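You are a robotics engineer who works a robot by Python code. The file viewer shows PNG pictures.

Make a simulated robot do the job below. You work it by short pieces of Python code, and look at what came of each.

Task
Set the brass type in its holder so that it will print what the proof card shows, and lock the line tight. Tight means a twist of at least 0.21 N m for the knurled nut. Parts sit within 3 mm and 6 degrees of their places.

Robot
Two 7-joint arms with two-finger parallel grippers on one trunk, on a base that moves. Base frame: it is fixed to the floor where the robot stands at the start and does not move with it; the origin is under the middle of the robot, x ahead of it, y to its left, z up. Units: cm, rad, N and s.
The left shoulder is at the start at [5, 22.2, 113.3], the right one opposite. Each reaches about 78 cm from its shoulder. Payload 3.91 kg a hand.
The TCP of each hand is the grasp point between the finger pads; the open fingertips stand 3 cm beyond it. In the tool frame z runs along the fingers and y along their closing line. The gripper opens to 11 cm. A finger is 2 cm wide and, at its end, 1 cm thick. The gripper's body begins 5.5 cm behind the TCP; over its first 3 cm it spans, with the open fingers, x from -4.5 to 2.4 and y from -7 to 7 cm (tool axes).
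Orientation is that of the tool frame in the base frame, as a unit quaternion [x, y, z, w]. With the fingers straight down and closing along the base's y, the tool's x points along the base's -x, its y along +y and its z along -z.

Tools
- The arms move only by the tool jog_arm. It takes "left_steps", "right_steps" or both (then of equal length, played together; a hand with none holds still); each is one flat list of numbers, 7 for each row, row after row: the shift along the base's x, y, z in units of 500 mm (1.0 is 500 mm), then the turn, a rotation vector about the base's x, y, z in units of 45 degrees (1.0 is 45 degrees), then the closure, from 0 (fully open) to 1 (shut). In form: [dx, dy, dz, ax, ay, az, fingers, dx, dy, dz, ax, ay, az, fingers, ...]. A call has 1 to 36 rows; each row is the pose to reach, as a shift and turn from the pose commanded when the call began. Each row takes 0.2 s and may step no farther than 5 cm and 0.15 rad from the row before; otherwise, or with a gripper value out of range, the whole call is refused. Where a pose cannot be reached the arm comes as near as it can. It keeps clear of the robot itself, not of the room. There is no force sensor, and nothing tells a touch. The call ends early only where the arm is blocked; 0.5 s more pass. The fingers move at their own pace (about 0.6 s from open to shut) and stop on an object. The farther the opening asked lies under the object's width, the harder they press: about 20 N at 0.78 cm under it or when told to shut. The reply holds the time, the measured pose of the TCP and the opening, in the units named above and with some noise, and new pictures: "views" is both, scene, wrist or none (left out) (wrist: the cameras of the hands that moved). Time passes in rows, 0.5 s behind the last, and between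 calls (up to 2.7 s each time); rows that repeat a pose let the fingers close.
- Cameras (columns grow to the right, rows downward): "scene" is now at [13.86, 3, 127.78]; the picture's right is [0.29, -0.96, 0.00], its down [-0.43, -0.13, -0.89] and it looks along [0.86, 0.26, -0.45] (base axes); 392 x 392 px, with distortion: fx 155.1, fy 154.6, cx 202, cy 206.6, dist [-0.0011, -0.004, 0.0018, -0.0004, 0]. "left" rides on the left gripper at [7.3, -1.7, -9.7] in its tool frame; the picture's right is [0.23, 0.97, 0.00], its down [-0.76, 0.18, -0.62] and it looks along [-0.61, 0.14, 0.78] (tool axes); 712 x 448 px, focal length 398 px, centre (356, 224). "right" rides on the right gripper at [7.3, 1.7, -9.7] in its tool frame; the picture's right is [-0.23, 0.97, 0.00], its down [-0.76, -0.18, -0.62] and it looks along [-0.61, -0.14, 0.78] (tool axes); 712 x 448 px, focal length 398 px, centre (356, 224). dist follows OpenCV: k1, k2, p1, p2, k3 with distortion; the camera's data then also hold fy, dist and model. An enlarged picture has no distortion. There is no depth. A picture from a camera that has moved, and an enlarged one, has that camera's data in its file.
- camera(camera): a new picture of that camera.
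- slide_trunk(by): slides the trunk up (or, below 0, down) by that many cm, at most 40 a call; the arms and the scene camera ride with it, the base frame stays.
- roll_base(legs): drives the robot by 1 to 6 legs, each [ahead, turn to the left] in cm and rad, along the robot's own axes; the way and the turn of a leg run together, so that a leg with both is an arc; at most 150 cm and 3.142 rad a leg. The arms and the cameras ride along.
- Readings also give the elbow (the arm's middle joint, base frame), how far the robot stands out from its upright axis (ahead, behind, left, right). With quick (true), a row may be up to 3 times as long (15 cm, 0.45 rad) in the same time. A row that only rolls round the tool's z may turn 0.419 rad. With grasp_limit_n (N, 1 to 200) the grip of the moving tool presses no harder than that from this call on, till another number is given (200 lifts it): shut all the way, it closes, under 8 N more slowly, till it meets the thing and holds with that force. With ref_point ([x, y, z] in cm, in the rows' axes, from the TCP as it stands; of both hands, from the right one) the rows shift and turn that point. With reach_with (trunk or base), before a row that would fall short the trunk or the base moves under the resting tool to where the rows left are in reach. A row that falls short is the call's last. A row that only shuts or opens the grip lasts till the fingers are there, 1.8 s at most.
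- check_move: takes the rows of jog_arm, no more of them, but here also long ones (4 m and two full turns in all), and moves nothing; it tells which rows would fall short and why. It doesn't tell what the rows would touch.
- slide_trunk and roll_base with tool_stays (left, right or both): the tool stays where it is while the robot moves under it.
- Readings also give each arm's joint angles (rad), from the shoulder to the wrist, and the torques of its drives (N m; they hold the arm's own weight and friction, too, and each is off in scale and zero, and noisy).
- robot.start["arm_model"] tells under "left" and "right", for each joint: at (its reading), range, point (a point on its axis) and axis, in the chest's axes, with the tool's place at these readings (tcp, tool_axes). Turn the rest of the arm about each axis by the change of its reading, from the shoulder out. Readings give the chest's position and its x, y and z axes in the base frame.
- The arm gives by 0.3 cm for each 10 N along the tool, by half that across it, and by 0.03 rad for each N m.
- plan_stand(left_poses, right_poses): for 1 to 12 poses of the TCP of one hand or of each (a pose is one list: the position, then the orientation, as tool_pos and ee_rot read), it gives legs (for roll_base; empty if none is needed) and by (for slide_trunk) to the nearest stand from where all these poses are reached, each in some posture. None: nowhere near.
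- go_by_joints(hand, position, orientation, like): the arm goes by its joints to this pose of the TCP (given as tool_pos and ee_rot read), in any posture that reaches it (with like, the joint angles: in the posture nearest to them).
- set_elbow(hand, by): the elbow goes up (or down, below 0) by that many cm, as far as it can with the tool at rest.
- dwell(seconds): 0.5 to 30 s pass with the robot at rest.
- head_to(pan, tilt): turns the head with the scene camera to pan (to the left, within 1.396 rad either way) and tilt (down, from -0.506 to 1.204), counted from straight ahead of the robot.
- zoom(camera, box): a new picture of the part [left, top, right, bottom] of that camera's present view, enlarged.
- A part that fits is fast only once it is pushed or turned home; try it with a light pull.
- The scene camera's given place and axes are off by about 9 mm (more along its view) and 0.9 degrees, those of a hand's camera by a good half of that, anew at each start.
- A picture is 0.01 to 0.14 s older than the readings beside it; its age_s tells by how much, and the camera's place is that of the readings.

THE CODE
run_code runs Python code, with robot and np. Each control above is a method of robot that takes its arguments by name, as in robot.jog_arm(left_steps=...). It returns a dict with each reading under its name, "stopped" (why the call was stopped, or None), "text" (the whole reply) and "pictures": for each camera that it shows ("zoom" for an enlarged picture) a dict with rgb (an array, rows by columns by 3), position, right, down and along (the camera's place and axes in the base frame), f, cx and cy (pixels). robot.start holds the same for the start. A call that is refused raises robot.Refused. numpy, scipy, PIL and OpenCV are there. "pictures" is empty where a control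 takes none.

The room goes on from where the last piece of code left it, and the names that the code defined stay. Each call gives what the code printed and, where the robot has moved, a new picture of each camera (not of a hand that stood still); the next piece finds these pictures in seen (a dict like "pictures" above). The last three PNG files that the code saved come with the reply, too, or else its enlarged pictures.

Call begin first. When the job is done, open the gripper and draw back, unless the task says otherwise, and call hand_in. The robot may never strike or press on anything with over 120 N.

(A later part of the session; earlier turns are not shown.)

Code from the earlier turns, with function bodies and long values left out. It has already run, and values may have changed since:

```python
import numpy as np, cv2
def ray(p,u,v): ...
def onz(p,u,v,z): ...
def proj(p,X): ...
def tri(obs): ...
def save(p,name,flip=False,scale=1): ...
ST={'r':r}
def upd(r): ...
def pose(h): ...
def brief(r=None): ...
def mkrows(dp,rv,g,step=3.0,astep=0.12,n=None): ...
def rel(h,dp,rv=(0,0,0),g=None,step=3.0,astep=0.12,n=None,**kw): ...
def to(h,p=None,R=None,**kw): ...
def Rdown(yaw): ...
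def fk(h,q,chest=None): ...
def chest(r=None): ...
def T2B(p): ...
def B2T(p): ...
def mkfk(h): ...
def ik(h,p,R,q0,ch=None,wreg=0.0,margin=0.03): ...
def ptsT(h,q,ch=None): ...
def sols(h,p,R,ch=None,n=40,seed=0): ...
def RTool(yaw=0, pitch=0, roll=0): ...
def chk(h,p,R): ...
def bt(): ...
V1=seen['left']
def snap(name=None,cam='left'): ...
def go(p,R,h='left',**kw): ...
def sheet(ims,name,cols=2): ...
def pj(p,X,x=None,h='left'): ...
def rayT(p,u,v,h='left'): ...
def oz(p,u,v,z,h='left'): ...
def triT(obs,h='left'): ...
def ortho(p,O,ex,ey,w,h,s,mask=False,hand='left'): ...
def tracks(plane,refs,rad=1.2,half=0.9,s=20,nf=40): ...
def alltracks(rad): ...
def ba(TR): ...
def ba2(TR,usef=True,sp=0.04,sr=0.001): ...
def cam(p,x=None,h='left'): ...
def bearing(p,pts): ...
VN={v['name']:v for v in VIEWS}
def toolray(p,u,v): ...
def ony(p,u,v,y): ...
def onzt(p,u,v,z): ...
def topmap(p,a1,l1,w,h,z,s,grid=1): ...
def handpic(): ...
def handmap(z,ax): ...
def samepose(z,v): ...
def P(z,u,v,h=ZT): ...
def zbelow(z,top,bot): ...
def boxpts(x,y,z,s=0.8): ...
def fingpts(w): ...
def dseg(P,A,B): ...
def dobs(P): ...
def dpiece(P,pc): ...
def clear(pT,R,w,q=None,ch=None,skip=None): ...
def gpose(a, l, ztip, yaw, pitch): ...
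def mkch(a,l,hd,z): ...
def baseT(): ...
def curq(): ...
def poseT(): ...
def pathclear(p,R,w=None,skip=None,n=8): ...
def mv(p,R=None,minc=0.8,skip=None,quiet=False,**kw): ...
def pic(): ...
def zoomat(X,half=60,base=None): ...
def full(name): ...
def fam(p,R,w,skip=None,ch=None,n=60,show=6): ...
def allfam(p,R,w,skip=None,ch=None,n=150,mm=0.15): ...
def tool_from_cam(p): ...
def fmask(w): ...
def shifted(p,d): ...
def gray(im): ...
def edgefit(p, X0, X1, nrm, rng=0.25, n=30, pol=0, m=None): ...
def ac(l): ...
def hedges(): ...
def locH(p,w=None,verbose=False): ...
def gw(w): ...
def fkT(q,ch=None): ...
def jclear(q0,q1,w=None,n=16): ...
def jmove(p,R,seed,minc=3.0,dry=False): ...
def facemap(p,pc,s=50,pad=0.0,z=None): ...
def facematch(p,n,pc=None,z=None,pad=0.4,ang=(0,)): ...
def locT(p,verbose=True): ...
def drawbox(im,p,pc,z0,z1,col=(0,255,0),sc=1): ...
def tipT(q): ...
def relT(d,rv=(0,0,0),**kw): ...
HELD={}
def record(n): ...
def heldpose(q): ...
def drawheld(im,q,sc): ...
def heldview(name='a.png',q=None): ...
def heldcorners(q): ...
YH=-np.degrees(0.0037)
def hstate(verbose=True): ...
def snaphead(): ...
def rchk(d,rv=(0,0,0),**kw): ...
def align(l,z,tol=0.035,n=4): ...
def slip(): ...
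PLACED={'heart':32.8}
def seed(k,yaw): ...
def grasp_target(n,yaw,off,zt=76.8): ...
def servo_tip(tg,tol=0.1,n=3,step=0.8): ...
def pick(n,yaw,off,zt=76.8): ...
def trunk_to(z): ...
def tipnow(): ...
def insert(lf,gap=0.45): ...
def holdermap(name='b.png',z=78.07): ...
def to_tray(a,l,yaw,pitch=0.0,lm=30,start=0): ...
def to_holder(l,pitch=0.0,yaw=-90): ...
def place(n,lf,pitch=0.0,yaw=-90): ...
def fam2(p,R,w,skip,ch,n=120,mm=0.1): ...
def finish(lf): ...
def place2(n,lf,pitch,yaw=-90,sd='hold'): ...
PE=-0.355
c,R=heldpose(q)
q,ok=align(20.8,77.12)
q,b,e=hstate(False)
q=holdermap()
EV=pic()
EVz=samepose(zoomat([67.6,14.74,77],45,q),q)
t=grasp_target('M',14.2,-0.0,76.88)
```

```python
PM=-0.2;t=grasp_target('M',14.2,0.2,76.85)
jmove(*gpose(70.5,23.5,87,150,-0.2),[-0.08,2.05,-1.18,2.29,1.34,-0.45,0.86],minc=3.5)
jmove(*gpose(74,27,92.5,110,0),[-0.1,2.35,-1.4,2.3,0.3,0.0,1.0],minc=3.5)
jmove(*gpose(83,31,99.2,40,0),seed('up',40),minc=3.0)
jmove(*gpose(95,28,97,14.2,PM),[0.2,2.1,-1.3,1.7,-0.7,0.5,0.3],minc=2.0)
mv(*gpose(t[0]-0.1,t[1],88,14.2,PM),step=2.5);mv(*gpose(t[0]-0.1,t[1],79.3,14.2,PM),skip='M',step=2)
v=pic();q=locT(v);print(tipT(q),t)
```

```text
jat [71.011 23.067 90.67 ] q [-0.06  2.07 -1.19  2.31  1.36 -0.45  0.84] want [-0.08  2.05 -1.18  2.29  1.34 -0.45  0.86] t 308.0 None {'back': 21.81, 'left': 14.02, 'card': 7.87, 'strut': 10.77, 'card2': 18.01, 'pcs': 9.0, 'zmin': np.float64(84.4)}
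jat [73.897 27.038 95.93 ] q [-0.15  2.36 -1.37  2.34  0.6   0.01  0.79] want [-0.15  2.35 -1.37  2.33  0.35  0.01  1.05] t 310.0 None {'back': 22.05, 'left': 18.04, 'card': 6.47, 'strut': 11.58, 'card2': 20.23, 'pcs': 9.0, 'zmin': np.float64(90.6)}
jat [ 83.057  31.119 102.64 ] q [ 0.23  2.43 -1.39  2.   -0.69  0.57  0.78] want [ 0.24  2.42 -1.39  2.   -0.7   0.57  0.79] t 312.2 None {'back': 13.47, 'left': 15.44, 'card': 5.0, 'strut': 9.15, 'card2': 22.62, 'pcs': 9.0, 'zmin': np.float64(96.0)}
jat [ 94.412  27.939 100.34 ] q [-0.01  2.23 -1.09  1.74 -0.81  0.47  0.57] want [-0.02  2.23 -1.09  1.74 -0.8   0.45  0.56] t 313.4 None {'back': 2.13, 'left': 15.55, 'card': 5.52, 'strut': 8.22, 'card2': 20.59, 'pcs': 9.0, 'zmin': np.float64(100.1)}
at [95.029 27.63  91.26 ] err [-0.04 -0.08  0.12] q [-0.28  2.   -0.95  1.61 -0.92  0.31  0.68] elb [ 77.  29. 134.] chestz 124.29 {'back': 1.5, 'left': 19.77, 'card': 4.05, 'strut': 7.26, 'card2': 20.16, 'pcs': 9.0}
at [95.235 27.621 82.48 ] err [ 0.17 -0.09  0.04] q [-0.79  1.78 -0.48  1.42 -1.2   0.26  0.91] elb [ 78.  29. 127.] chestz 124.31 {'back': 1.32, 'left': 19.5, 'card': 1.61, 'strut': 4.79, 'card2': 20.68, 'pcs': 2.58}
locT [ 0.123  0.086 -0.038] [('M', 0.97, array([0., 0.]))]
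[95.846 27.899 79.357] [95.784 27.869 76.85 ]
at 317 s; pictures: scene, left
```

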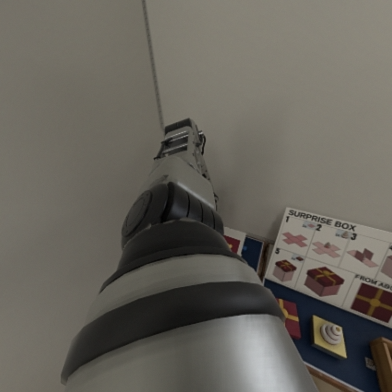

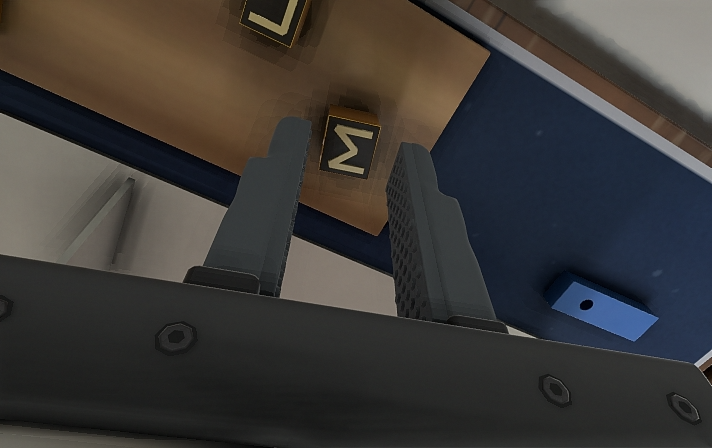

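```python
BZ1=samepose(robot.zoom(camera='left',box=[530,255,680,350])['pictures']['zoom'],shifted(q,[0,0,-0.08]));save(BZ1,'c.png')
pick('M',14.2,0.2,76.93);heldview('a.png')
rchk([-0.05,0,3.0],step=1.0);print(slip())
mv(*gpose(t[0]-0.1,t[1],88,14.2,PM),step=2);mv(*gpose(95,28,99,14.2,PM),step=2.5);print(slip());heldview('b.png')
```

```text
tip [95.846 27.899 79.357] d [-0.062 -0.03  -0.927]
 tip [95.772 27.794 78.238] d [0.012 0.075 0.192]
 tip [95.696 27.957 78.416]
 tip [95.696 27.957 78.416] d [ 0.088 -0.088 -1.486]
 tip [95.94  27.824 77.12 ] d [-0.156  0.045 -0.19 ]
 tip [95.685 27.91  76.8  ]
{'back': 1.48, 'left': 16.25, 'card': 2.1, 'strut': 4.19, 'card2': 20.98, 'pcs': 1.96}
width 1.92
no pieces matched
M match 0.93 [-0.18   0.058  0.   ] 0.0 face in tool [ 0.032 -0.008  2.297] head in tool [-0.001 -1.     0.005]
(1.0, 0, 0)
at [95.104 27.67  91.12 ] err [ 0.04 -0.04 -0.02] q [-0.29  2.01 -0.94  1.61 -0.94  0.31  0.7 ] elb [ 77.  28. 135.] chestz 124.31 {'back': 1.38, 'left': 19.9, 'card': 4.01, 'strut': 7.25, 'card2': 20.14, 'pcs': 9.0}
at [ 94.428  27.924 102.11 ] err [ 0.04  0.08 -0.03] q [ 0.03  2.27 -1.1   1.76 -0.78  0.5   0.53] elb [ 71.  29. 142.] chestz 124.31 {'back': 2.06, 'left': 19.15, 'card': 9.03, 'strut': 12.14, 'card2': 20.77, 'pcs': 9.0}
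(0.98, 0, 0)
at 325 s; pictures: scene, left, c.png, a.png, b.png
```

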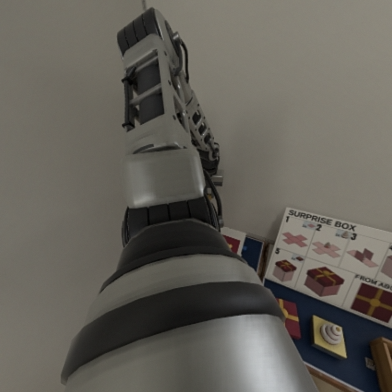

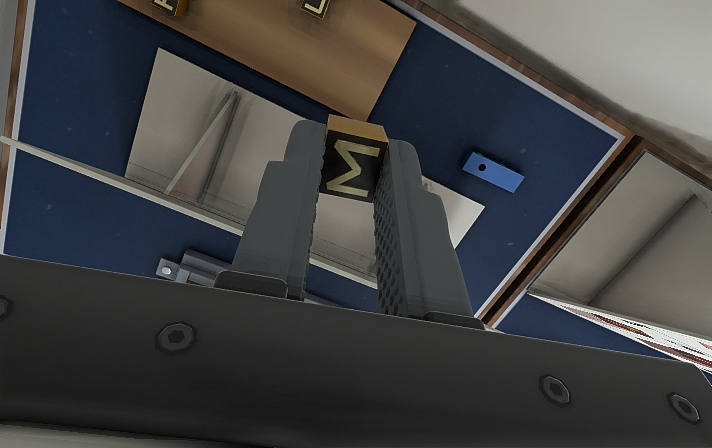

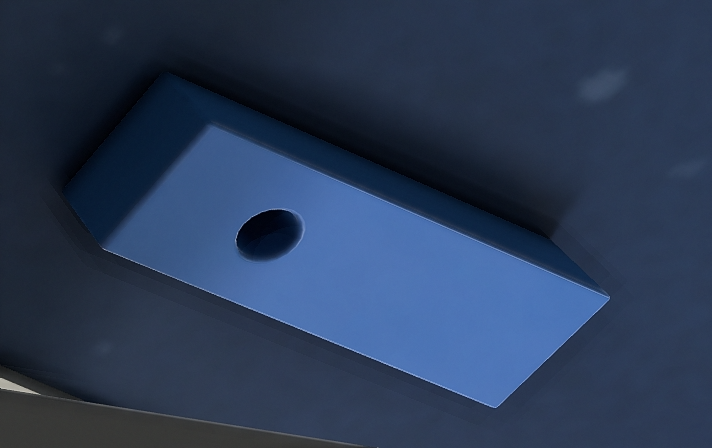

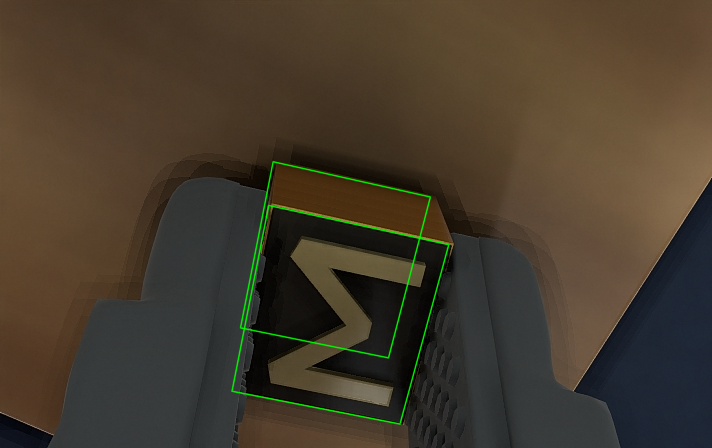

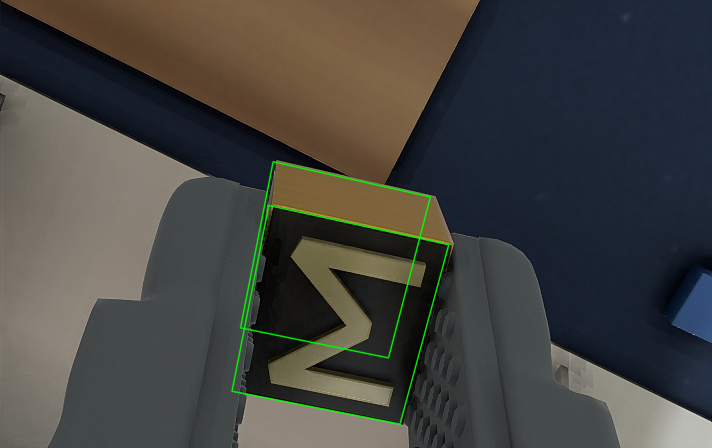

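```python
HELD['c']=HELD['c']+[0,0.04,0]
jmove(*gpose(83,31,99.5,-30,0),seed('up',-30),minc=2.0)
jmove(*gpose(74,27,92.5,-90,0),seed('mid',-90),minc=3.5)
jmove(*gpose(67.62,18.2,81.5,-90+YH,PM),[0.0,1.8,-1.35,2.33,0.3,-0.35,-2.4],minc=3.5);print(slip())
q,b,e=hstate();c,R=heldpose(q);print('head dir',R.apply([1,0,0]))
rchk(np.array([ac(18.3),18.3,78.4])-b,step=1.0)
q,ok=align(18.35,77.1);assert ok
rchk([0,0,-0.55],step=0.2);q,b,e=hstate(False);print(slip());heldview('a.png',q)
```

```text
jat [ 83.056  30.838 103.23 ] q [ 0.26  2.44 -1.38  2.01 -0.71  0.6  -0.42] want [ 0.25  2.43 -1.39  2.   -0.7   0.58 -0.44] t 327.0 None {'back': 2.18, 'left': 16.83, 'card': 6.41, 'strut': 8.82, 'card2': 20.63, 'pcs': 9.0, 'zmin': np.float64(102.2)}
jat [73.85  26.916 95.9  ] q [-0.13  2.36 -1.38  2.34 -0.56  0.01 -1.54] want [-0.14  2.35 -1.37  2.33 -0.29  0.01 -1.81] t 329.0 None {'back': 10.87, 'left': 16.83, 'card': 5.58, 'strut': 8.89, 'card2': 20.06, 'pcs': 9.0, 'zmin': np.float64(95.7)}
jat [67.712 18.865 84.86 ] q [ 0.06  1.81 -1.5   2.32 -0.08 -0.39 -2.14] want [ 0.13  1.8  -1.56  2.31 -0.04 -0.38 -2.2 ] t 330.8 None {'back': 21.6, 'left': 14.92, 'card': 7.98, 'strut': 11.21, 'card2': 16.2, 'pcs': 9.0, 'zmin': np.float64(84.6)}
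(0.94, 0, 0)
loc [-0.037  0.     0.085] n 8 res 0.01
bottom [67.607 18.345 80.437] off a 0.001 tilt/yaw [ 0.14  0.07 -0.04] tip [67.64  18.19  81.766]
head dir [ 1.    -0.004 -0.001]
bottom [67.629 18.299 78.37 ] off a 0.023 tilt/yaw [ 0.21  0.06 -0.01] tip [67.661 18.142 79.699]
bottom [67.592 18.337 77.133] off a -0.014 tilt/yaw [0.19 0.02 0.08] tip [67.624 18.18  78.462]
bottom [67.579 18.344 76.555] off a -0.027 tilt/yaw [ 0.12 -0.04 -0.02] tip [67.609 18.189 77.884]
(0.94, 0, 0)
at 334 s; pictures: scene, left, a.png
```

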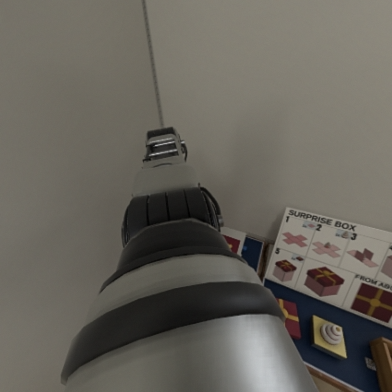

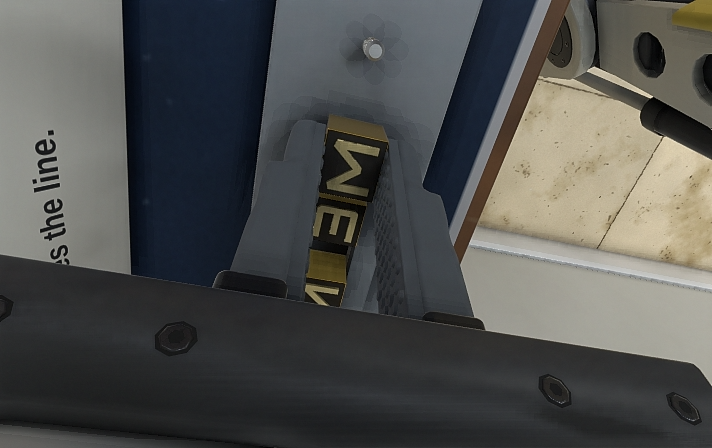

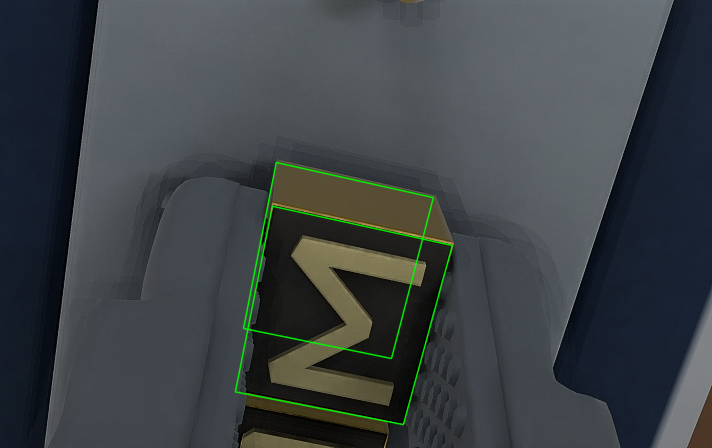

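```python
rchk([np.clip(ac(b[1])-b[0],-.05,.05),0,76.02-b[2]],step=0.2);q,b,e=hstate(False);print(slip())
rchk([0.01,1.1,0],step=0.2);q,b,e=hstate(False);print(slip())
rchk([np.clip(ac(b[1])-b[0],-.05,.05),20.4-b[1],0],step=0.2);q,b,e=hstate(False);print(slip(),ST['r']['left_joint torques'])
def lineview(name,q,box=[236,90,476,320]):
    z=robot.zoom(camera='left',box=box)['pictures']['zoom'];z=samepose(z,q);im=z['rgb'].copy();drawheld(im,z,1);save(im,name,scale=1.5);return z
z=lineview('a.png',q)
```

```text
bottom [67.579 18.301 76.081] off a -0.027 tilt/yaw [0.09 0.12 0.02] tip [67.613 18.147 77.41 ]
(0.94, 0, 0)
bottom [67.632 19.472 76.02 ] off a 0.022 tilt/yaw [ 0.12  0.08 -0.06] tip [67.665 19.317 77.349]
(0.94, 0, 0)
bottom [67.582 20.36  76.036] off a -0.032 tilt/yaw [ 0.1  -0.04  0.  ] tip [67.612 20.205 77.365]
(0.94, 0, 0) [-0.4, 10.39, 0.6, 2.32, -0.23, 0.11, 0.04]
at 338 s; pictures: scene, left, a.png
```

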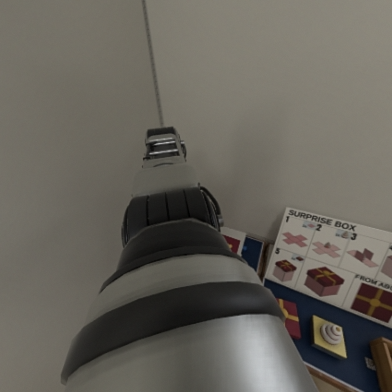

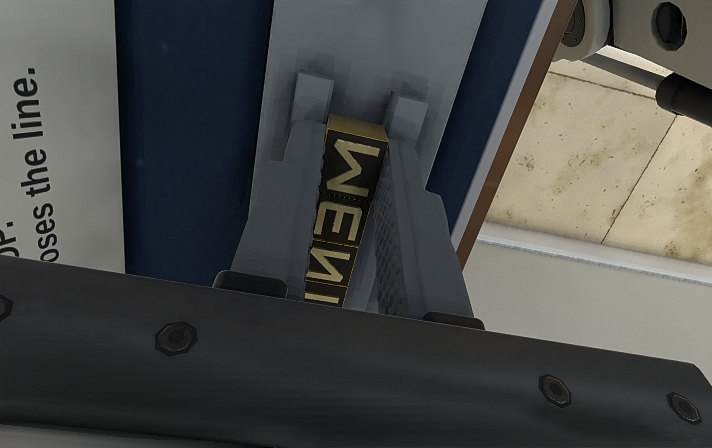

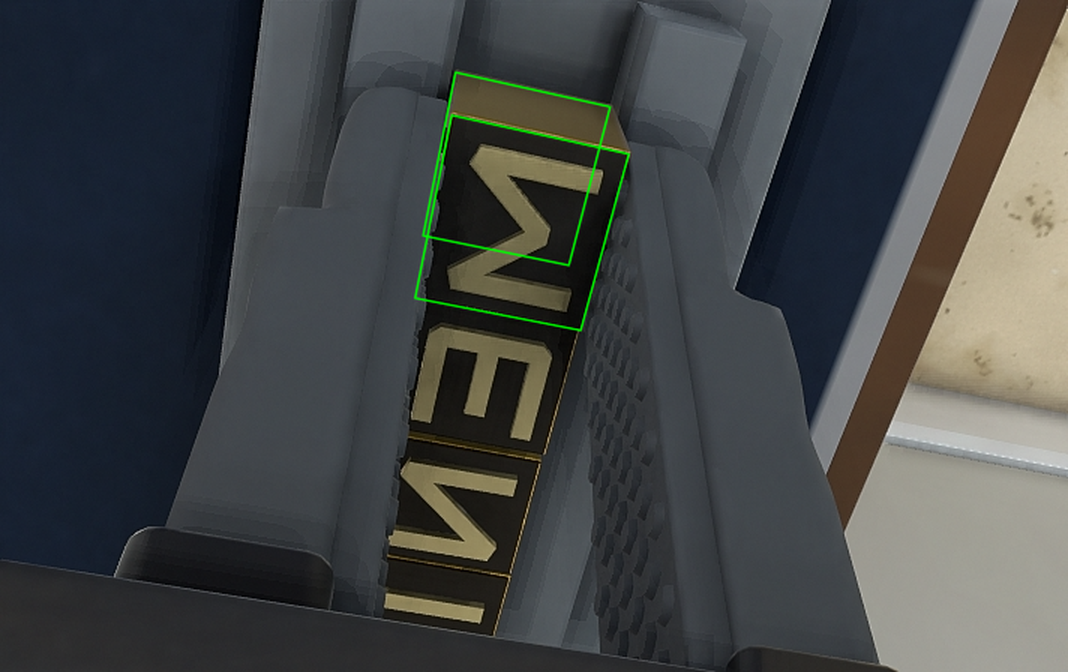

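```python
def imshift(a,b,box):
    x0,y0,x1,y1=box;T=gray(a[y0:y1,x0:x1]);c=cv2.matchTemplate(gray(b[y0-15:y1+15,x0-15:x1+15]),T,cv2.TM_CCOEFF_NORMED);_,mx,_,(x,y)=cv2.minMaxLoc(c)
    dx=.5*(c[y,x-1]-c[y,x+1])/(c[y,x-1]-2*mx+c[y,x+1]) if 0<x<30 else 0;dy=.5*(c[y-1,x]-c[y+1,x])/(c[y-1,x]-2*mx+c[y+1,x]) if 0<y<30 else 0
    return round(mx,2),round(float(x+dx-15),2),round(float(y+dy-15),2)
p0=pic()
for i in range(4):
    rchk([0,0.12,0],step=0.1);v=pic()
    print(i,'rail',imshift(p0['rgb'],v['rgb'],(388,82,436,112)),'M',imshift(p0['rgb'],v['rgb'],(330,135,380,198)),'N',imshift(p0['rgb'],v['rgb'],(310,256,346,284)),ST['r']['left_joint torques'],poseT()[0])
q,b,e=hstate(False);z=lineview('a.png',q)
```

```text
0 rail (0.97, 1.83, -3.6) M (0.99, -0.0, 0.01) N (0.95, 1.39, -1.2) [-0.15, 10.55, 0.73, 1.93, -0.19, 0.11, 0.01] [67.689 20.991 80.35 ]
1 rail (0.96, 1.5, -5.28) M (1.0, 0.0, 0.0) N (0.94, 0.63, -2.7) [-0.56, 10.59, 0.28, 2.26, -0.21, 0.01, 0.08] [67.693 21.146 80.53 ]
2 rail (0.98, 1.17, -5.98) M (1.0, -0.0, 0.0) N (0.95, 0.65, -2.75) [-1.86, 11.29, -0.98, 0.88, 0.06, -0.06, 0.05] [67.683 21.18  80.54 ]
3 rail (0.97, 1.16, -6.23) M (1.0, 0.0, 0.0) N (0.95, 0.7, -2.76) [-2.68, 11.42, -1.88, 0.82, 0.15, -0.16, 0.04] [67.676 21.193 80.54 ]
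bottom [67.586 20.544 76.08 ] off a -0.029 tilt/yaw [-0.32  0.01 -0.14] tip [67.617 20.399 77.41 ]
at 340 s; pictures: scene, a.png
```

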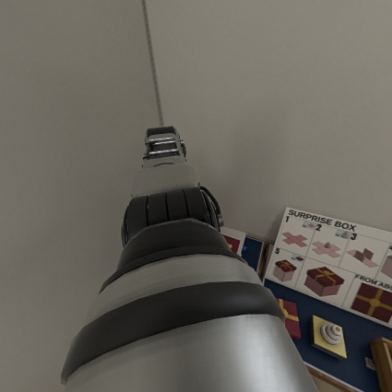

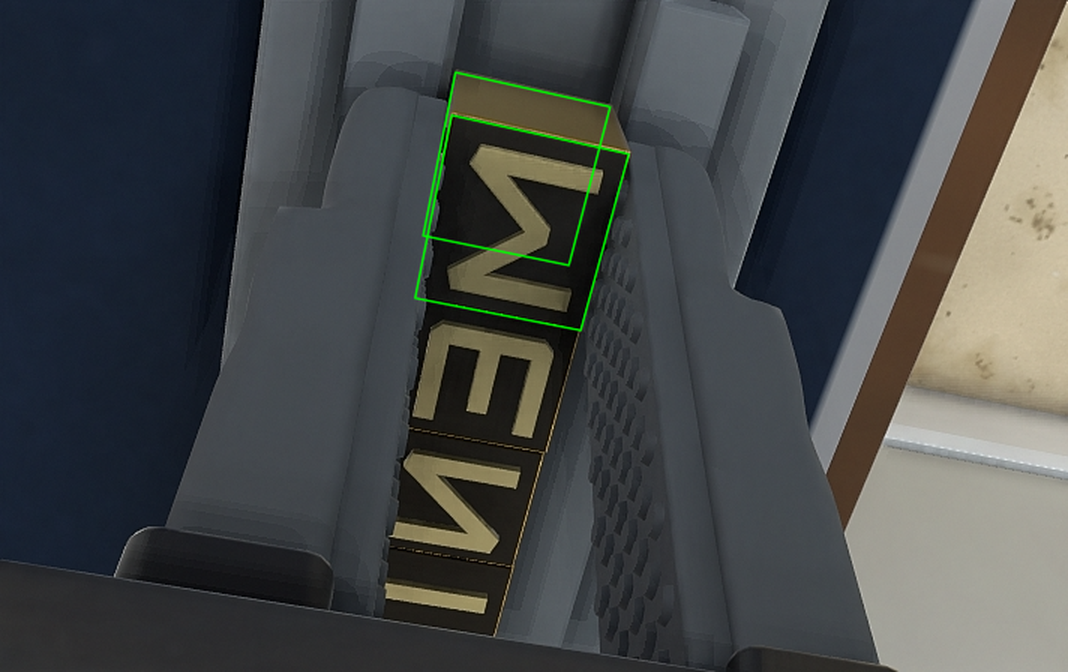

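```python
rchk([0,-0.2,0],step=0.1)
rel('left',[0,0,0],g=gw(2.9));rchk([0,0,4],step=1.0)
PLACED.update(E=22.55,M=20.55)
rel('left',[0,0,0],g=0)
mv(*gpose(67.6,25,83,-90,-0.35))
q=holdermap();LV=q
save(topmap(q,72,36,25,9,78.07,50),'a.png')
print('block',triT([(BZ1,269,234),(V1,412.2,156.9),(VN['t1'],1079.5-712,178.5),(VN['t3'],1178.5-712,617.5-448),(VN['t2'],385,634.5-448)]))
for zz in(75.9,):
    c=[oz(BZ1,*p,zz) for p in[(210,122),(611,297),(497,408),(104,247)]];print(np.array(c),oz(BZ1,269,234,zz),[oz(BZ1,*p,zz) for p in[(236,243),(303,225),(279,209),(260,260)]])
print([oz(BZ1,*p,74.7) for p in[(166,71),(549,234),(63,189)]])
```

```text
at [67.542 26.096 85.94 ] err [-0.06 -0.   -0.07] q [ 1.    2.15 -2.4   2.15 -1.02  0.08 -1.6 ] elb [ 64.  41. 131.] chestz 124.36 {'back': 29.51, 'left': 7.03, 'card': 5.63, 'strut': 13.07, 'card2': 23.43, 'pcs': 9.0}
loc [-0.026  0.088 -0.001] n 28 res 0.012
{'heart': (0.99, np.float64(32.88), np.float64(-0.02)), 'H': (0.98, np.float64(31.02), np.float64(-0.0)), 'A': (0.99, np.float64(29.2), np.float64(0.0)), 'K': (0.99, np.float64(27.35), np.float64(0.04)), 'I': (0.99, np.float64(25.87), np.float64(-0.04)), 'N': (0.99, np.float64(24.35), np.float64(-0.06)), 'E': (0.99, np.float64(22.55), np.float64(0.0)), 'M': (0.99, np.float64(20.49), np.float64(0.02))}
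block (array([93.115, 11.855, 75.772]), [0.015, 0.098, 0.018, 0.2, 0.092])
[[94.103 13.722 75.9  ]
 [94.26   7.544 75.9  ]
 [92.341  7.469 75.9  ]
 [92.184 13.631 75.9  ]] [93.179 11.994 75.9  ] [array([92.908, 12.256, 75.9  ]), array([93.455, 11.723, 75.9  ]), array([93.51 , 12.145, 75.9  ]), array([92.837, 11.821, 75.9  ])]
[array([94.047, 13.533, 74.7  ]), array([94.275,  7.453, 74.7  ]), array([92.139, 13.51 , 74.7  ])]
at 345 s; pictures: scene, left, a.png
```

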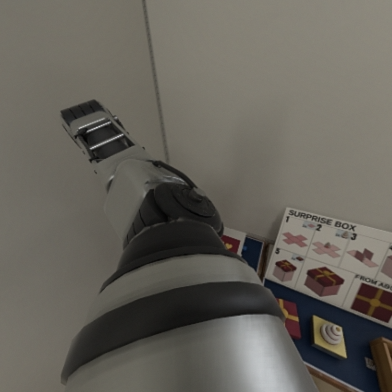

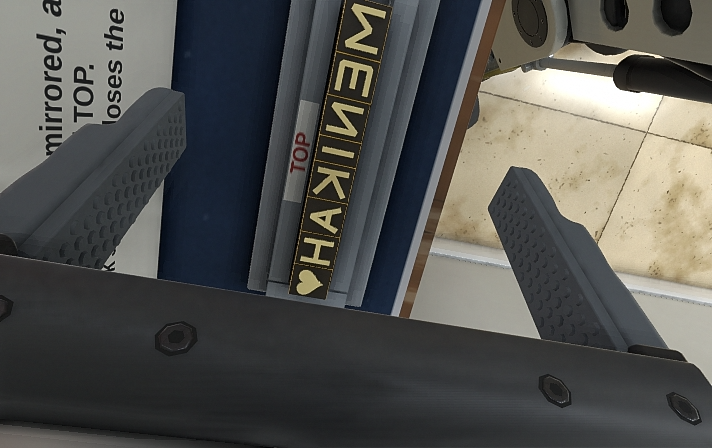

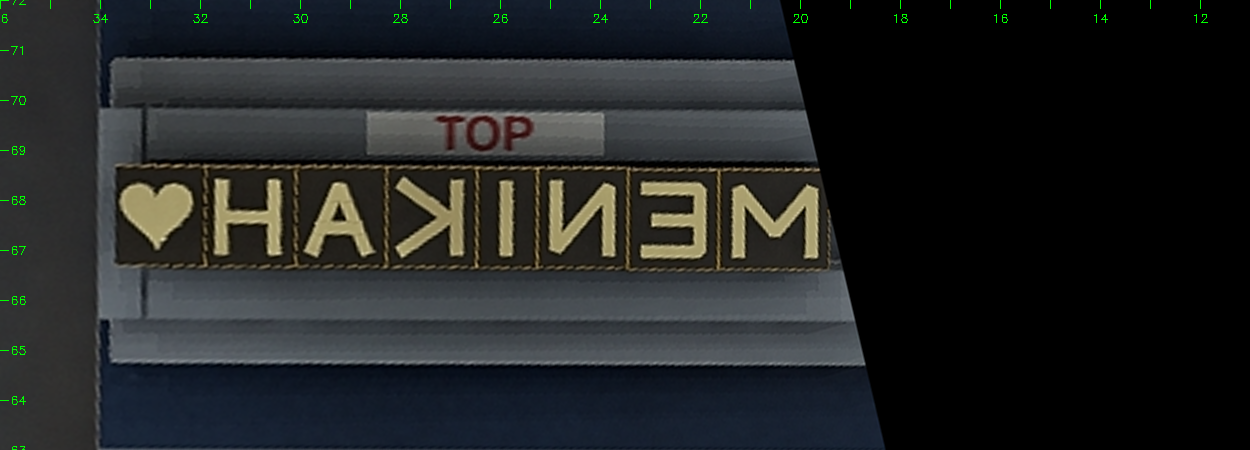

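```python
rel('left',[0,0,0],g=gw(3.0))
print('surprise foot',oz(VN['t1'],1235-712,123,74.8),'edge',triT([(V1,575,226),(VN['t1'],1213-712,303),(VN['h0'],583,154)]))
PB=-0.25;tb=np.array([93.17,10.9,75.1]);YB=91.4
for z in(75.1,78,81,84,88,95):
    print(z,clear(*gpose(tb[0],tb[1],z,YB,PB),3.0),clear(*gpose(95,tb[1],z,YB,PB),3.0))
fam2(*gpose(*tb,YB,PB),3.0,None,None,n=60,mm=0.3)
fam2(*gpose(95,12,97,YB,PB),3.0,None,None,n=60,mm=0.3)
```

```text
surprise foot [101.683  -2.405  74.8  ] edge (array([85.147, -2.177, 80.817]), [4.95, 0.72, 4.262])
75.1 {'back': 5.19, 'left': 38.17, 'card': 2.17, 'strut': 2.97, 'card2': 5.34, 'pcs': 9.0} {'back': 3.36, 'left': 38.17, 'card': 3.76, 'strut': 4.59, 'card2': 6.34, 'pcs': 9.0}
78 {'back': 5.19, 'left': 38.17, 'card': 0.73, 'strut': 3.59, 'card2': 4.35, 'pcs': 9.0} {'back': 3.36, 'left': 38.17, 'card': 2.51, 'strut': 4.99, 'card2': 5.3, 'pcs': 9.0}
81 {'back': 5.19, 'left': 38.17, 'card': 0.66, 'strut': 4.27, 'card2': 3.38, 'pcs': 9.0} {'back': 3.36, 'left': 38.17, 'card': 2.48, 'strut': 5.38, 'card2': 4.28, 'pcs': 9.0}
84 {'back': 5.19, 'left': 38.17, 'card': 0.64, 'strut': 4.65, 'card2': 2.77, 'pcs': 9.0} {'back': 3.36, 'left': 38.17, 'card': 2.46, 'strut': 5.86, 'card2': 3.32, 'pcs': 9.0}
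88 {'back': 5.19, 'left': 38.17, 'card': 3.19, 'strut': 5.24, 'card2': 2.19, 'pcs': 9.0} {'back': 3.36, 'left': 38.17, 'card': 4.26, 'strut': 6.65, 'card2': 2.53, 'pcs': 9.0}
95 {'back': 5.19, 'left': 38.17, 'card': 4.18, 'strut': 7.16, 'card2': 2.18, 'pcs': 9.0} {'back': 3.36, 'left': 38.17, 'card': 5.84, 'strut': 8.43, 'card2': 2.13, 'pcs': 9.0}
   0.39 [ 1.55  1.49 -1.74  1.59 -1.7   1.6   2.61] [ 78.  29. 124.] {'back': 3.36, 'left': 18.71, 'card': 6.81, 'strut': 9.24, 'card2': 3.62, 'pcs': 9.0}
   0.38 [-0.6   2.19 -0.17  1.59 -1.08  1.01  2.5 ] [ 79.  21. 137.] {'back': 3.36, 'left': 27.14, 'card': 6.81, 'strut': 9.24, 'card2': 3.62, 'pcs': 9.0}
at 346 s; pictures: scene, left
```

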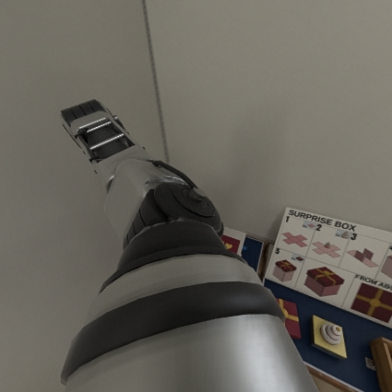

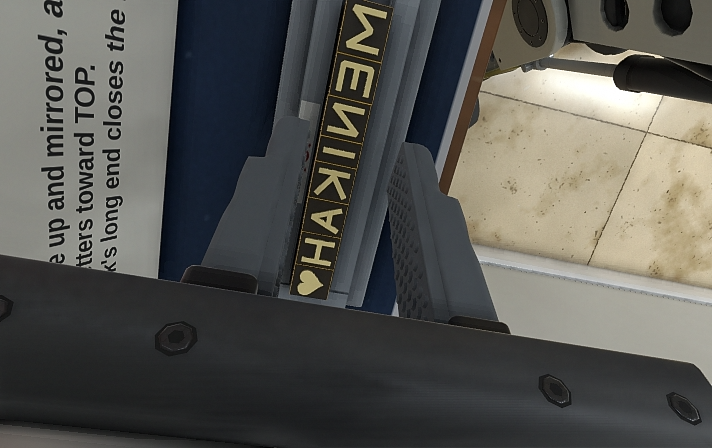

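```python
PB=-0.3;YB=-88.6;tb=np.array([93.17,10.9,75.15])
for z in(75.15,78,84):
    print(z,clear(*gpose(tb[0],tb[1],z,YB,PB),3.0),clear(*gpose(95,tb[1],z,YB,PB),3.0))
fam2(*gpose(*tb,YB,PB),3.0,None,None,n=60,mm=0.3)
jmove(*gpose(74,27,92,-90,0),seed('mid',-90),minc=3.5)
jmove(*gpose(84,27,99.2,-90,0),[0.5,2.3,-1.35,2.0,-1.05,0.75,-1.2],minc=3.0)
jmove(*gpose(95,12,97,YB,PB),[1.0,1.85,-1.4,1.65,-1.35,1.2,-0.8],minc=2.0)
BV1=pic()
mv(*gpose(95,11,80,YB,PB),step=2.5)
BV2=pic();BZ2=zoomat([93.17,10.6,75.7],75,BV2);save(BZ2,'a.png')
```

```text
75.15 {'back': 5.34, 'left': 36.18, 'card': 2.12, 'strut': 0.0, 'card2': 7.28, 'pcs': 9.0} {'back': 3.51, 'left': 36.18, 'card': 3.71, 'strut': 1.41, 'card2': 8.26, 'pcs': 9.0}
78 {'back': 5.34, 'left': 36.18, 'card': 0.7, 'strut': 0.23, 'card2': 6.46, 'pcs': 9.0} {'back': 3.51, 'left': 36.18, 'card': 2.45, 'strut': 2.01, 'card2': 7.26, 'pcs': 9.0}
84 {'back': 5.34, 'left': 36.18, 'card': 0.53, 'strut': 1.51, 'card2': 4.87, 'pcs': 9.0} {'back': 3.51, 'left': 36.18, 'card': 2.35, 'strut': 3.3, 'card2': 5.6, 'pcs': 9.0}
   1.22 [ 0.07  1.32 -0.76  1.27 -1.3   0.66 -1.06] [ 76.  31. 116.] {'back': 5.34, 'left': 17.47, 'card': 2.12, 'strut': 0.0, 'card2': 7.28, 'pcs': 9.0}
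   1.2 [ 0.4   1.37 -1.21  1.27 -1.13  0.57 -1.12] [ 77.  29. 117.] {'back': 5.34, 'left': 18.6, 'card': 2.12, 'strut': 0.0, 'card2': 7.28, 'pcs': 9.0}
   0.63 [ 0.98  1.37 -1.94  1.27 -0.86  0.47 -1.24] [ 79.  28. 119.] {'back': 5.34, 'left': 20.49, 'card': 2.12, 'strut': 0.0, 'card2': 7.28, 'pcs': 9.0}
jat [73.962 26.977 95.51 ] q [-0.14  2.34 -1.37  2.33 -0.58  0.   -1.52] want [-0.16  2.33 -1.36  2.32 -0.29 -0.01 -1.81] t 349.4 None {'back': 24.06, 'left': 7.04, 'card': 7.99, 'strut': 11.02, 'card2': 20.44, 'pcs': 9.0, 'zmin': np.float64(86.0)}
jat [ 83.895  26.83  102.79 ] q [ 0.45  2.35 -1.3   2.04 -1.05  0.74 -1.1 ] want [ 0.45  2.34 -1.3   2.04 -1.06  0.75 -1.09] t 351.1 None {'back': 14.5, 'left': 13.16, 'card': 4.67, 'strut': 9.62, 'card2': 17.8, 'pcs': 9.0, 'zmin': np.float64(95.6)}
jat [ 95.036  12.966 100.37 ] q [ 0.99  1.79 -1.31  1.63 -1.22  1.06 -0.9 ] want [ 1.08  1.78 -1.39  1.63 -1.24  1.07 -0.9 ] t 352.8 None {'back': 3.51, 'left': 10.21, 'card': 3.63, 'strut': 6.28, 'card2': 6.7, 'pcs': 9.0, 'zmin': np.float64(99.5)}
at [94.829 11.921 83.16 ] err [-0.15 -0.02  0.1 ] q [ 0.77  1.48 -1.53  1.35 -1.09  0.65 -1.1 ] elb [ 77.  30. 121.] chestz 124.01 {'back': 3.65, 'left': 17.88, 'card': 2.21, 'strut': 2.36, 'card2': 6.6, 'pcs': 9.0}
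at 355 s; pictures: scene, left, a.png
```

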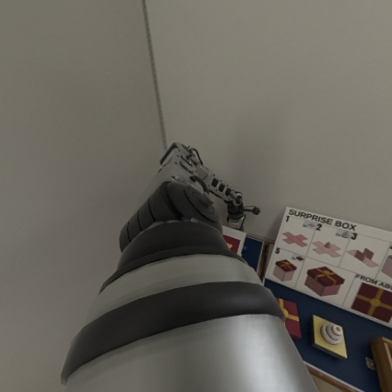

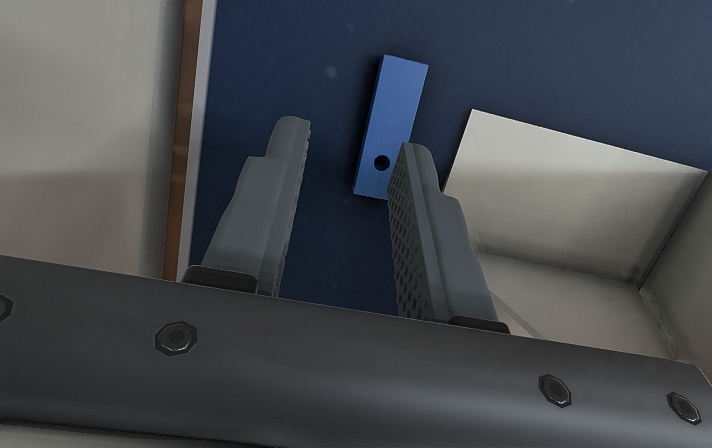

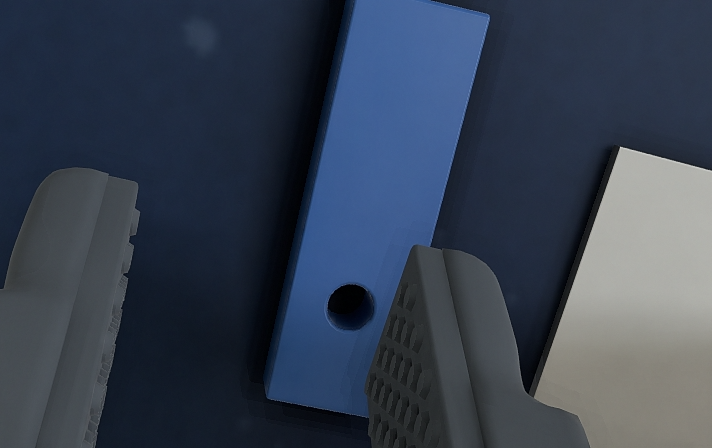

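```python
print(triT([(BZ2,351,307),(BZ1,269,234)]),triT([(BZ2,489,14),(BZ1,497,408)]),triT([(BZ2,268,399),(BZ1,210,122)]))
print('foot corner',oz(BV2,473,109,74.95),oz(BV2,471,110,74.7))
for z in(74.95,78,81,84):
    print(z,clear(*gpose(tb[0],tb[1],z,YB,0),3.0))
mv(*gpose(94.6,10.9,80,YB,0))
mv(*gpose(93.3,10.9,76.7,YB,0),step=1.0)
BV3=pic();BZ3=samepose(robot.zoom(camera='left',box=[236,30,476,230])['pictures']['zoom'],BV3);save(BZ3,'a.png',scale=1.5)
```

```text
(array([93.033, 11.827, 75.751]), [0.085, 0.085]) (array([92.221,  7.313, 75.792]), [0.069, 0.069]) (array([93.946, 13.558, 75.734]), [0.1, 0.1])
foot corner [89.332  8.609 74.95 ] [89.317  8.681 74.7  ]
74.95 {'back': 5.27, 'left': 40.06, 'card': 2.25, 'strut': 2.24, 'card2': 5.18, 'pcs': 9.0}
78 {'back': 5.27, 'left': 40.06, 'card': 0.73, 'strut': 2.3, 'card2': 3.6, 'pcs': 9.0}
81 {'back': 5.27, 'left': 40.06, 'card': 0.57, 'strut': 2.52, 'card2': 2.12, 'pcs': 9.0}
84 {'back': 5.27, 'left': 40.06, 'card': 0.56, 'strut': 3.09, 'card2': 0.83, 'pcs': 9.0}
at [94.814 10.997 82.99 ] err [ 0.21  0.1  -0.21] q [ 0.97  1.38 -1.64  1.37 -1.55  0.9  -0.65] elb [ 79.  27. 120.] chestz 124.25 {'back': 3.64, 'left': 20.61, 'card': 2.22, 'strut': 3.27, 'card2': 3.99, 'pcs': 9.0}
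at [93.188 10.793 79.94 ] err [-0.11 -0.11  0.04] q [ 0.91  1.33 -1.66  1.35 -1.57  0.82 -0.62] elb [ 79.  27. 119.] chestz 124.25 {'back': 5.26, 'left': 21.36, 'card': 1.37, 'strut': 2.33, 'card2': 4.21, 'pcs': 9.0}
at 357 s; pictures: scene, left, a.png
```

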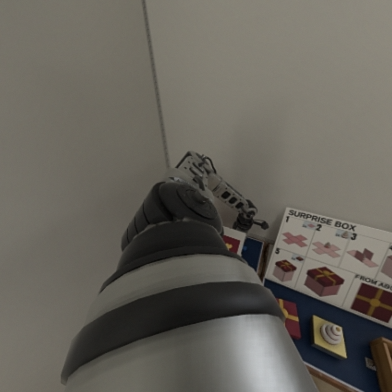

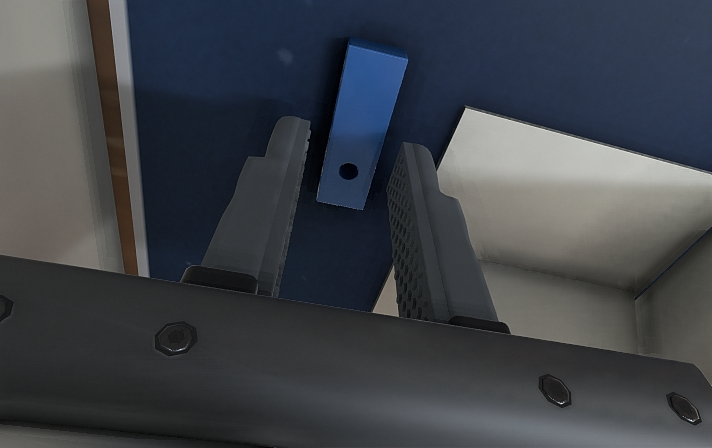

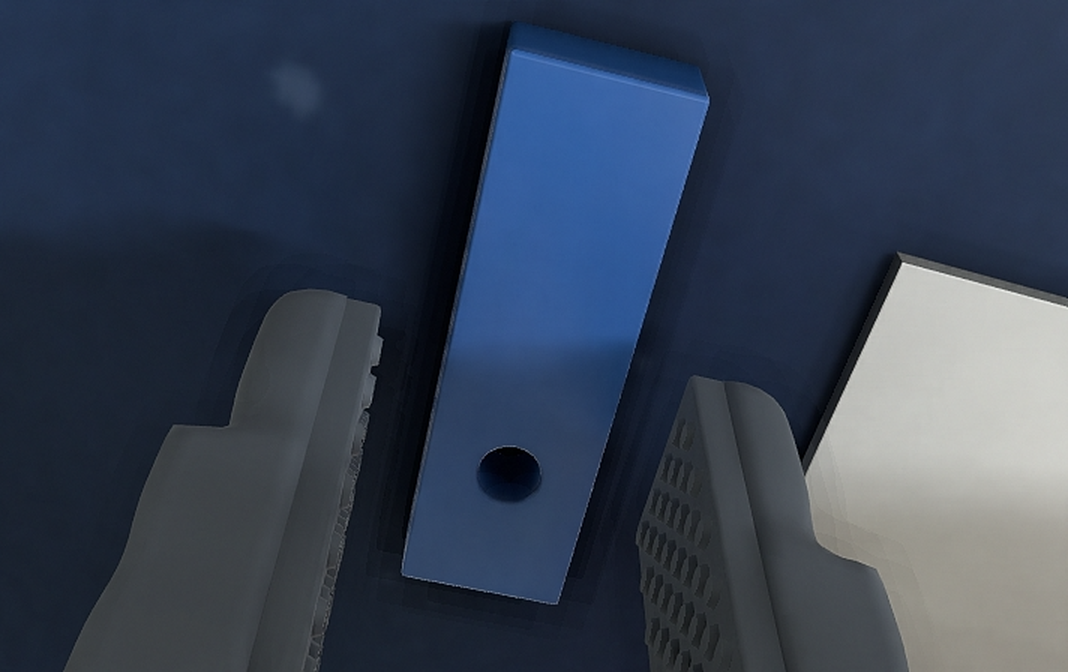

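```python
ZB=75.72
cs=np.array([oz(BZ3,u/1.5,v/1.5,ZB) for u,v in[(512,50),(709,100),(557,604),(402,575)]]);hc=oz(BZ3,509/1.5,474/1.5,ZB)
print(cs,hc,'tip',tipT(BV3));ax=(cs[0]+cs[1]-cs[2]-cs[3])/2
print('len',np.linalg.norm(ax),'wid',np.linalg.norm(cs[0]-cs[1]),np.linalg.norm(cs[2]-cs[3]),'ang',np.degrees(np.arctan2(ax[1],ax[0])),'long end',np.linalg.norm((cs[0]+cs[1])/2-hc))
print('hole d',np.linalg.norm(oz(BZ3,477/1.5,470/1.5,ZB)-oz(BZ3,541/1.5,478/1.5,ZB)))
for zz in(74.6,74.7,74.8):print(zz,oz(BZ3,513/1.5,22/1.5,zz),oz(BZ3,700/1.5,68/1.5,zz))
print(triT([(BZ3,509/1.5,474/1.5),(BZ2,351,307),(BZ1,269,234)]))
tg=hc+ax/np.linalg.norm(ax)*1.0;tg[2]=74.98;d=tg-tipT(BV3);print(d)
rchk(d,step=0.6)
BV4=pic();BZ4=samepose(robot.zoom(camera='left',box=[236,10,476,230])['pictures']['zoom'],BV4);save(BZ4,'a.png',scale=1.5);print(tipT(BV4),poseT()[0])
```

```text
[[94.043  7.675 75.72 ]
 [92.104  7.632 75.72 ]
 [91.917 13.836 75.72 ]
 [93.868 13.896 75.72 ]] [92.949 12.168 75.72 ] tip [93.168 10.947 76.766]
len 6.215284967816165 wid 1.9403186993608206 1.951836167128903 ang -88.32979971004886 long end 4.516266575691116
hole d 0.7464640604218384
74.6 [94.046  7.705 74.6  ] [92.083  7.642 74.6  ]
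74.7 [94.05   7.681 74.7  ] [92.101  7.618 74.7  ]
74.8 [94.054  7.657 74.8  ] [92.119  7.594 74.8  ]
(array([93.037, 11.923, 75.898]), [0.132, 0.126, 0.133])
[-0.19   0.222 -1.786]
[93.026 11.073 75.044] [93.033 11.08  78.28 ]
at 359 s; pictures: scene, left, a.png
```

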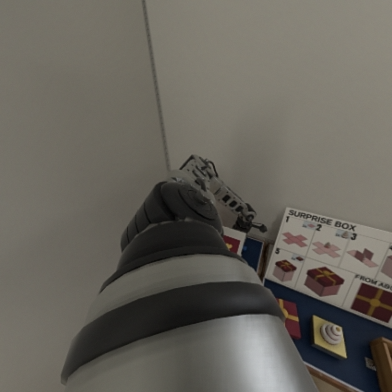

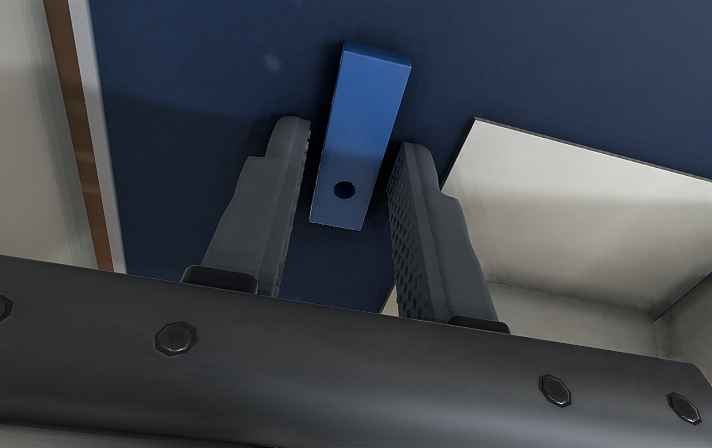

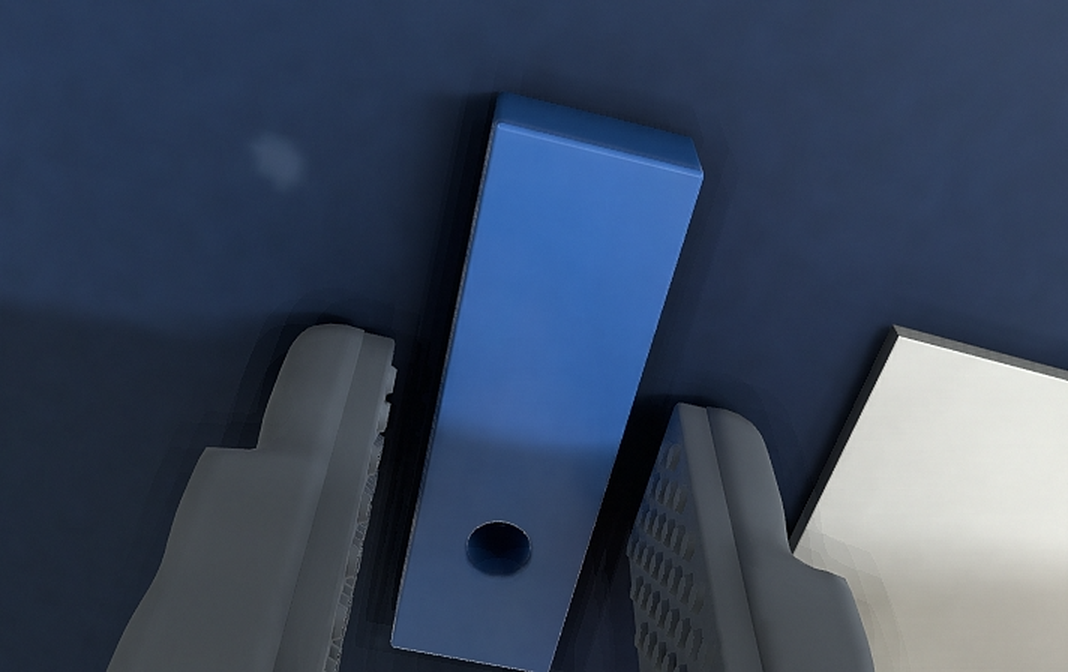

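```python
r=rel('left',[0,0,0],g=1.0);print(r['left_gripper_width'])
BV5=pic();BZ5=samepose(robot.zoom(camera='left',box=[236,20,476,250])['pictures']['zoom'],BV5);save(BZ5,'a.png',scale=2)
rchk([0.5,0,1.8],step=0.6)
BV6=pic();BZ6=samepose(robot.zoom(camera='left',box=[236,20,476,250])['pictures']['zoom'],BV6);save(BZ6,'b.png',scale=2)
```

```text
1.95
at 360 s; pictures: scene, left, a.png, b.png
```

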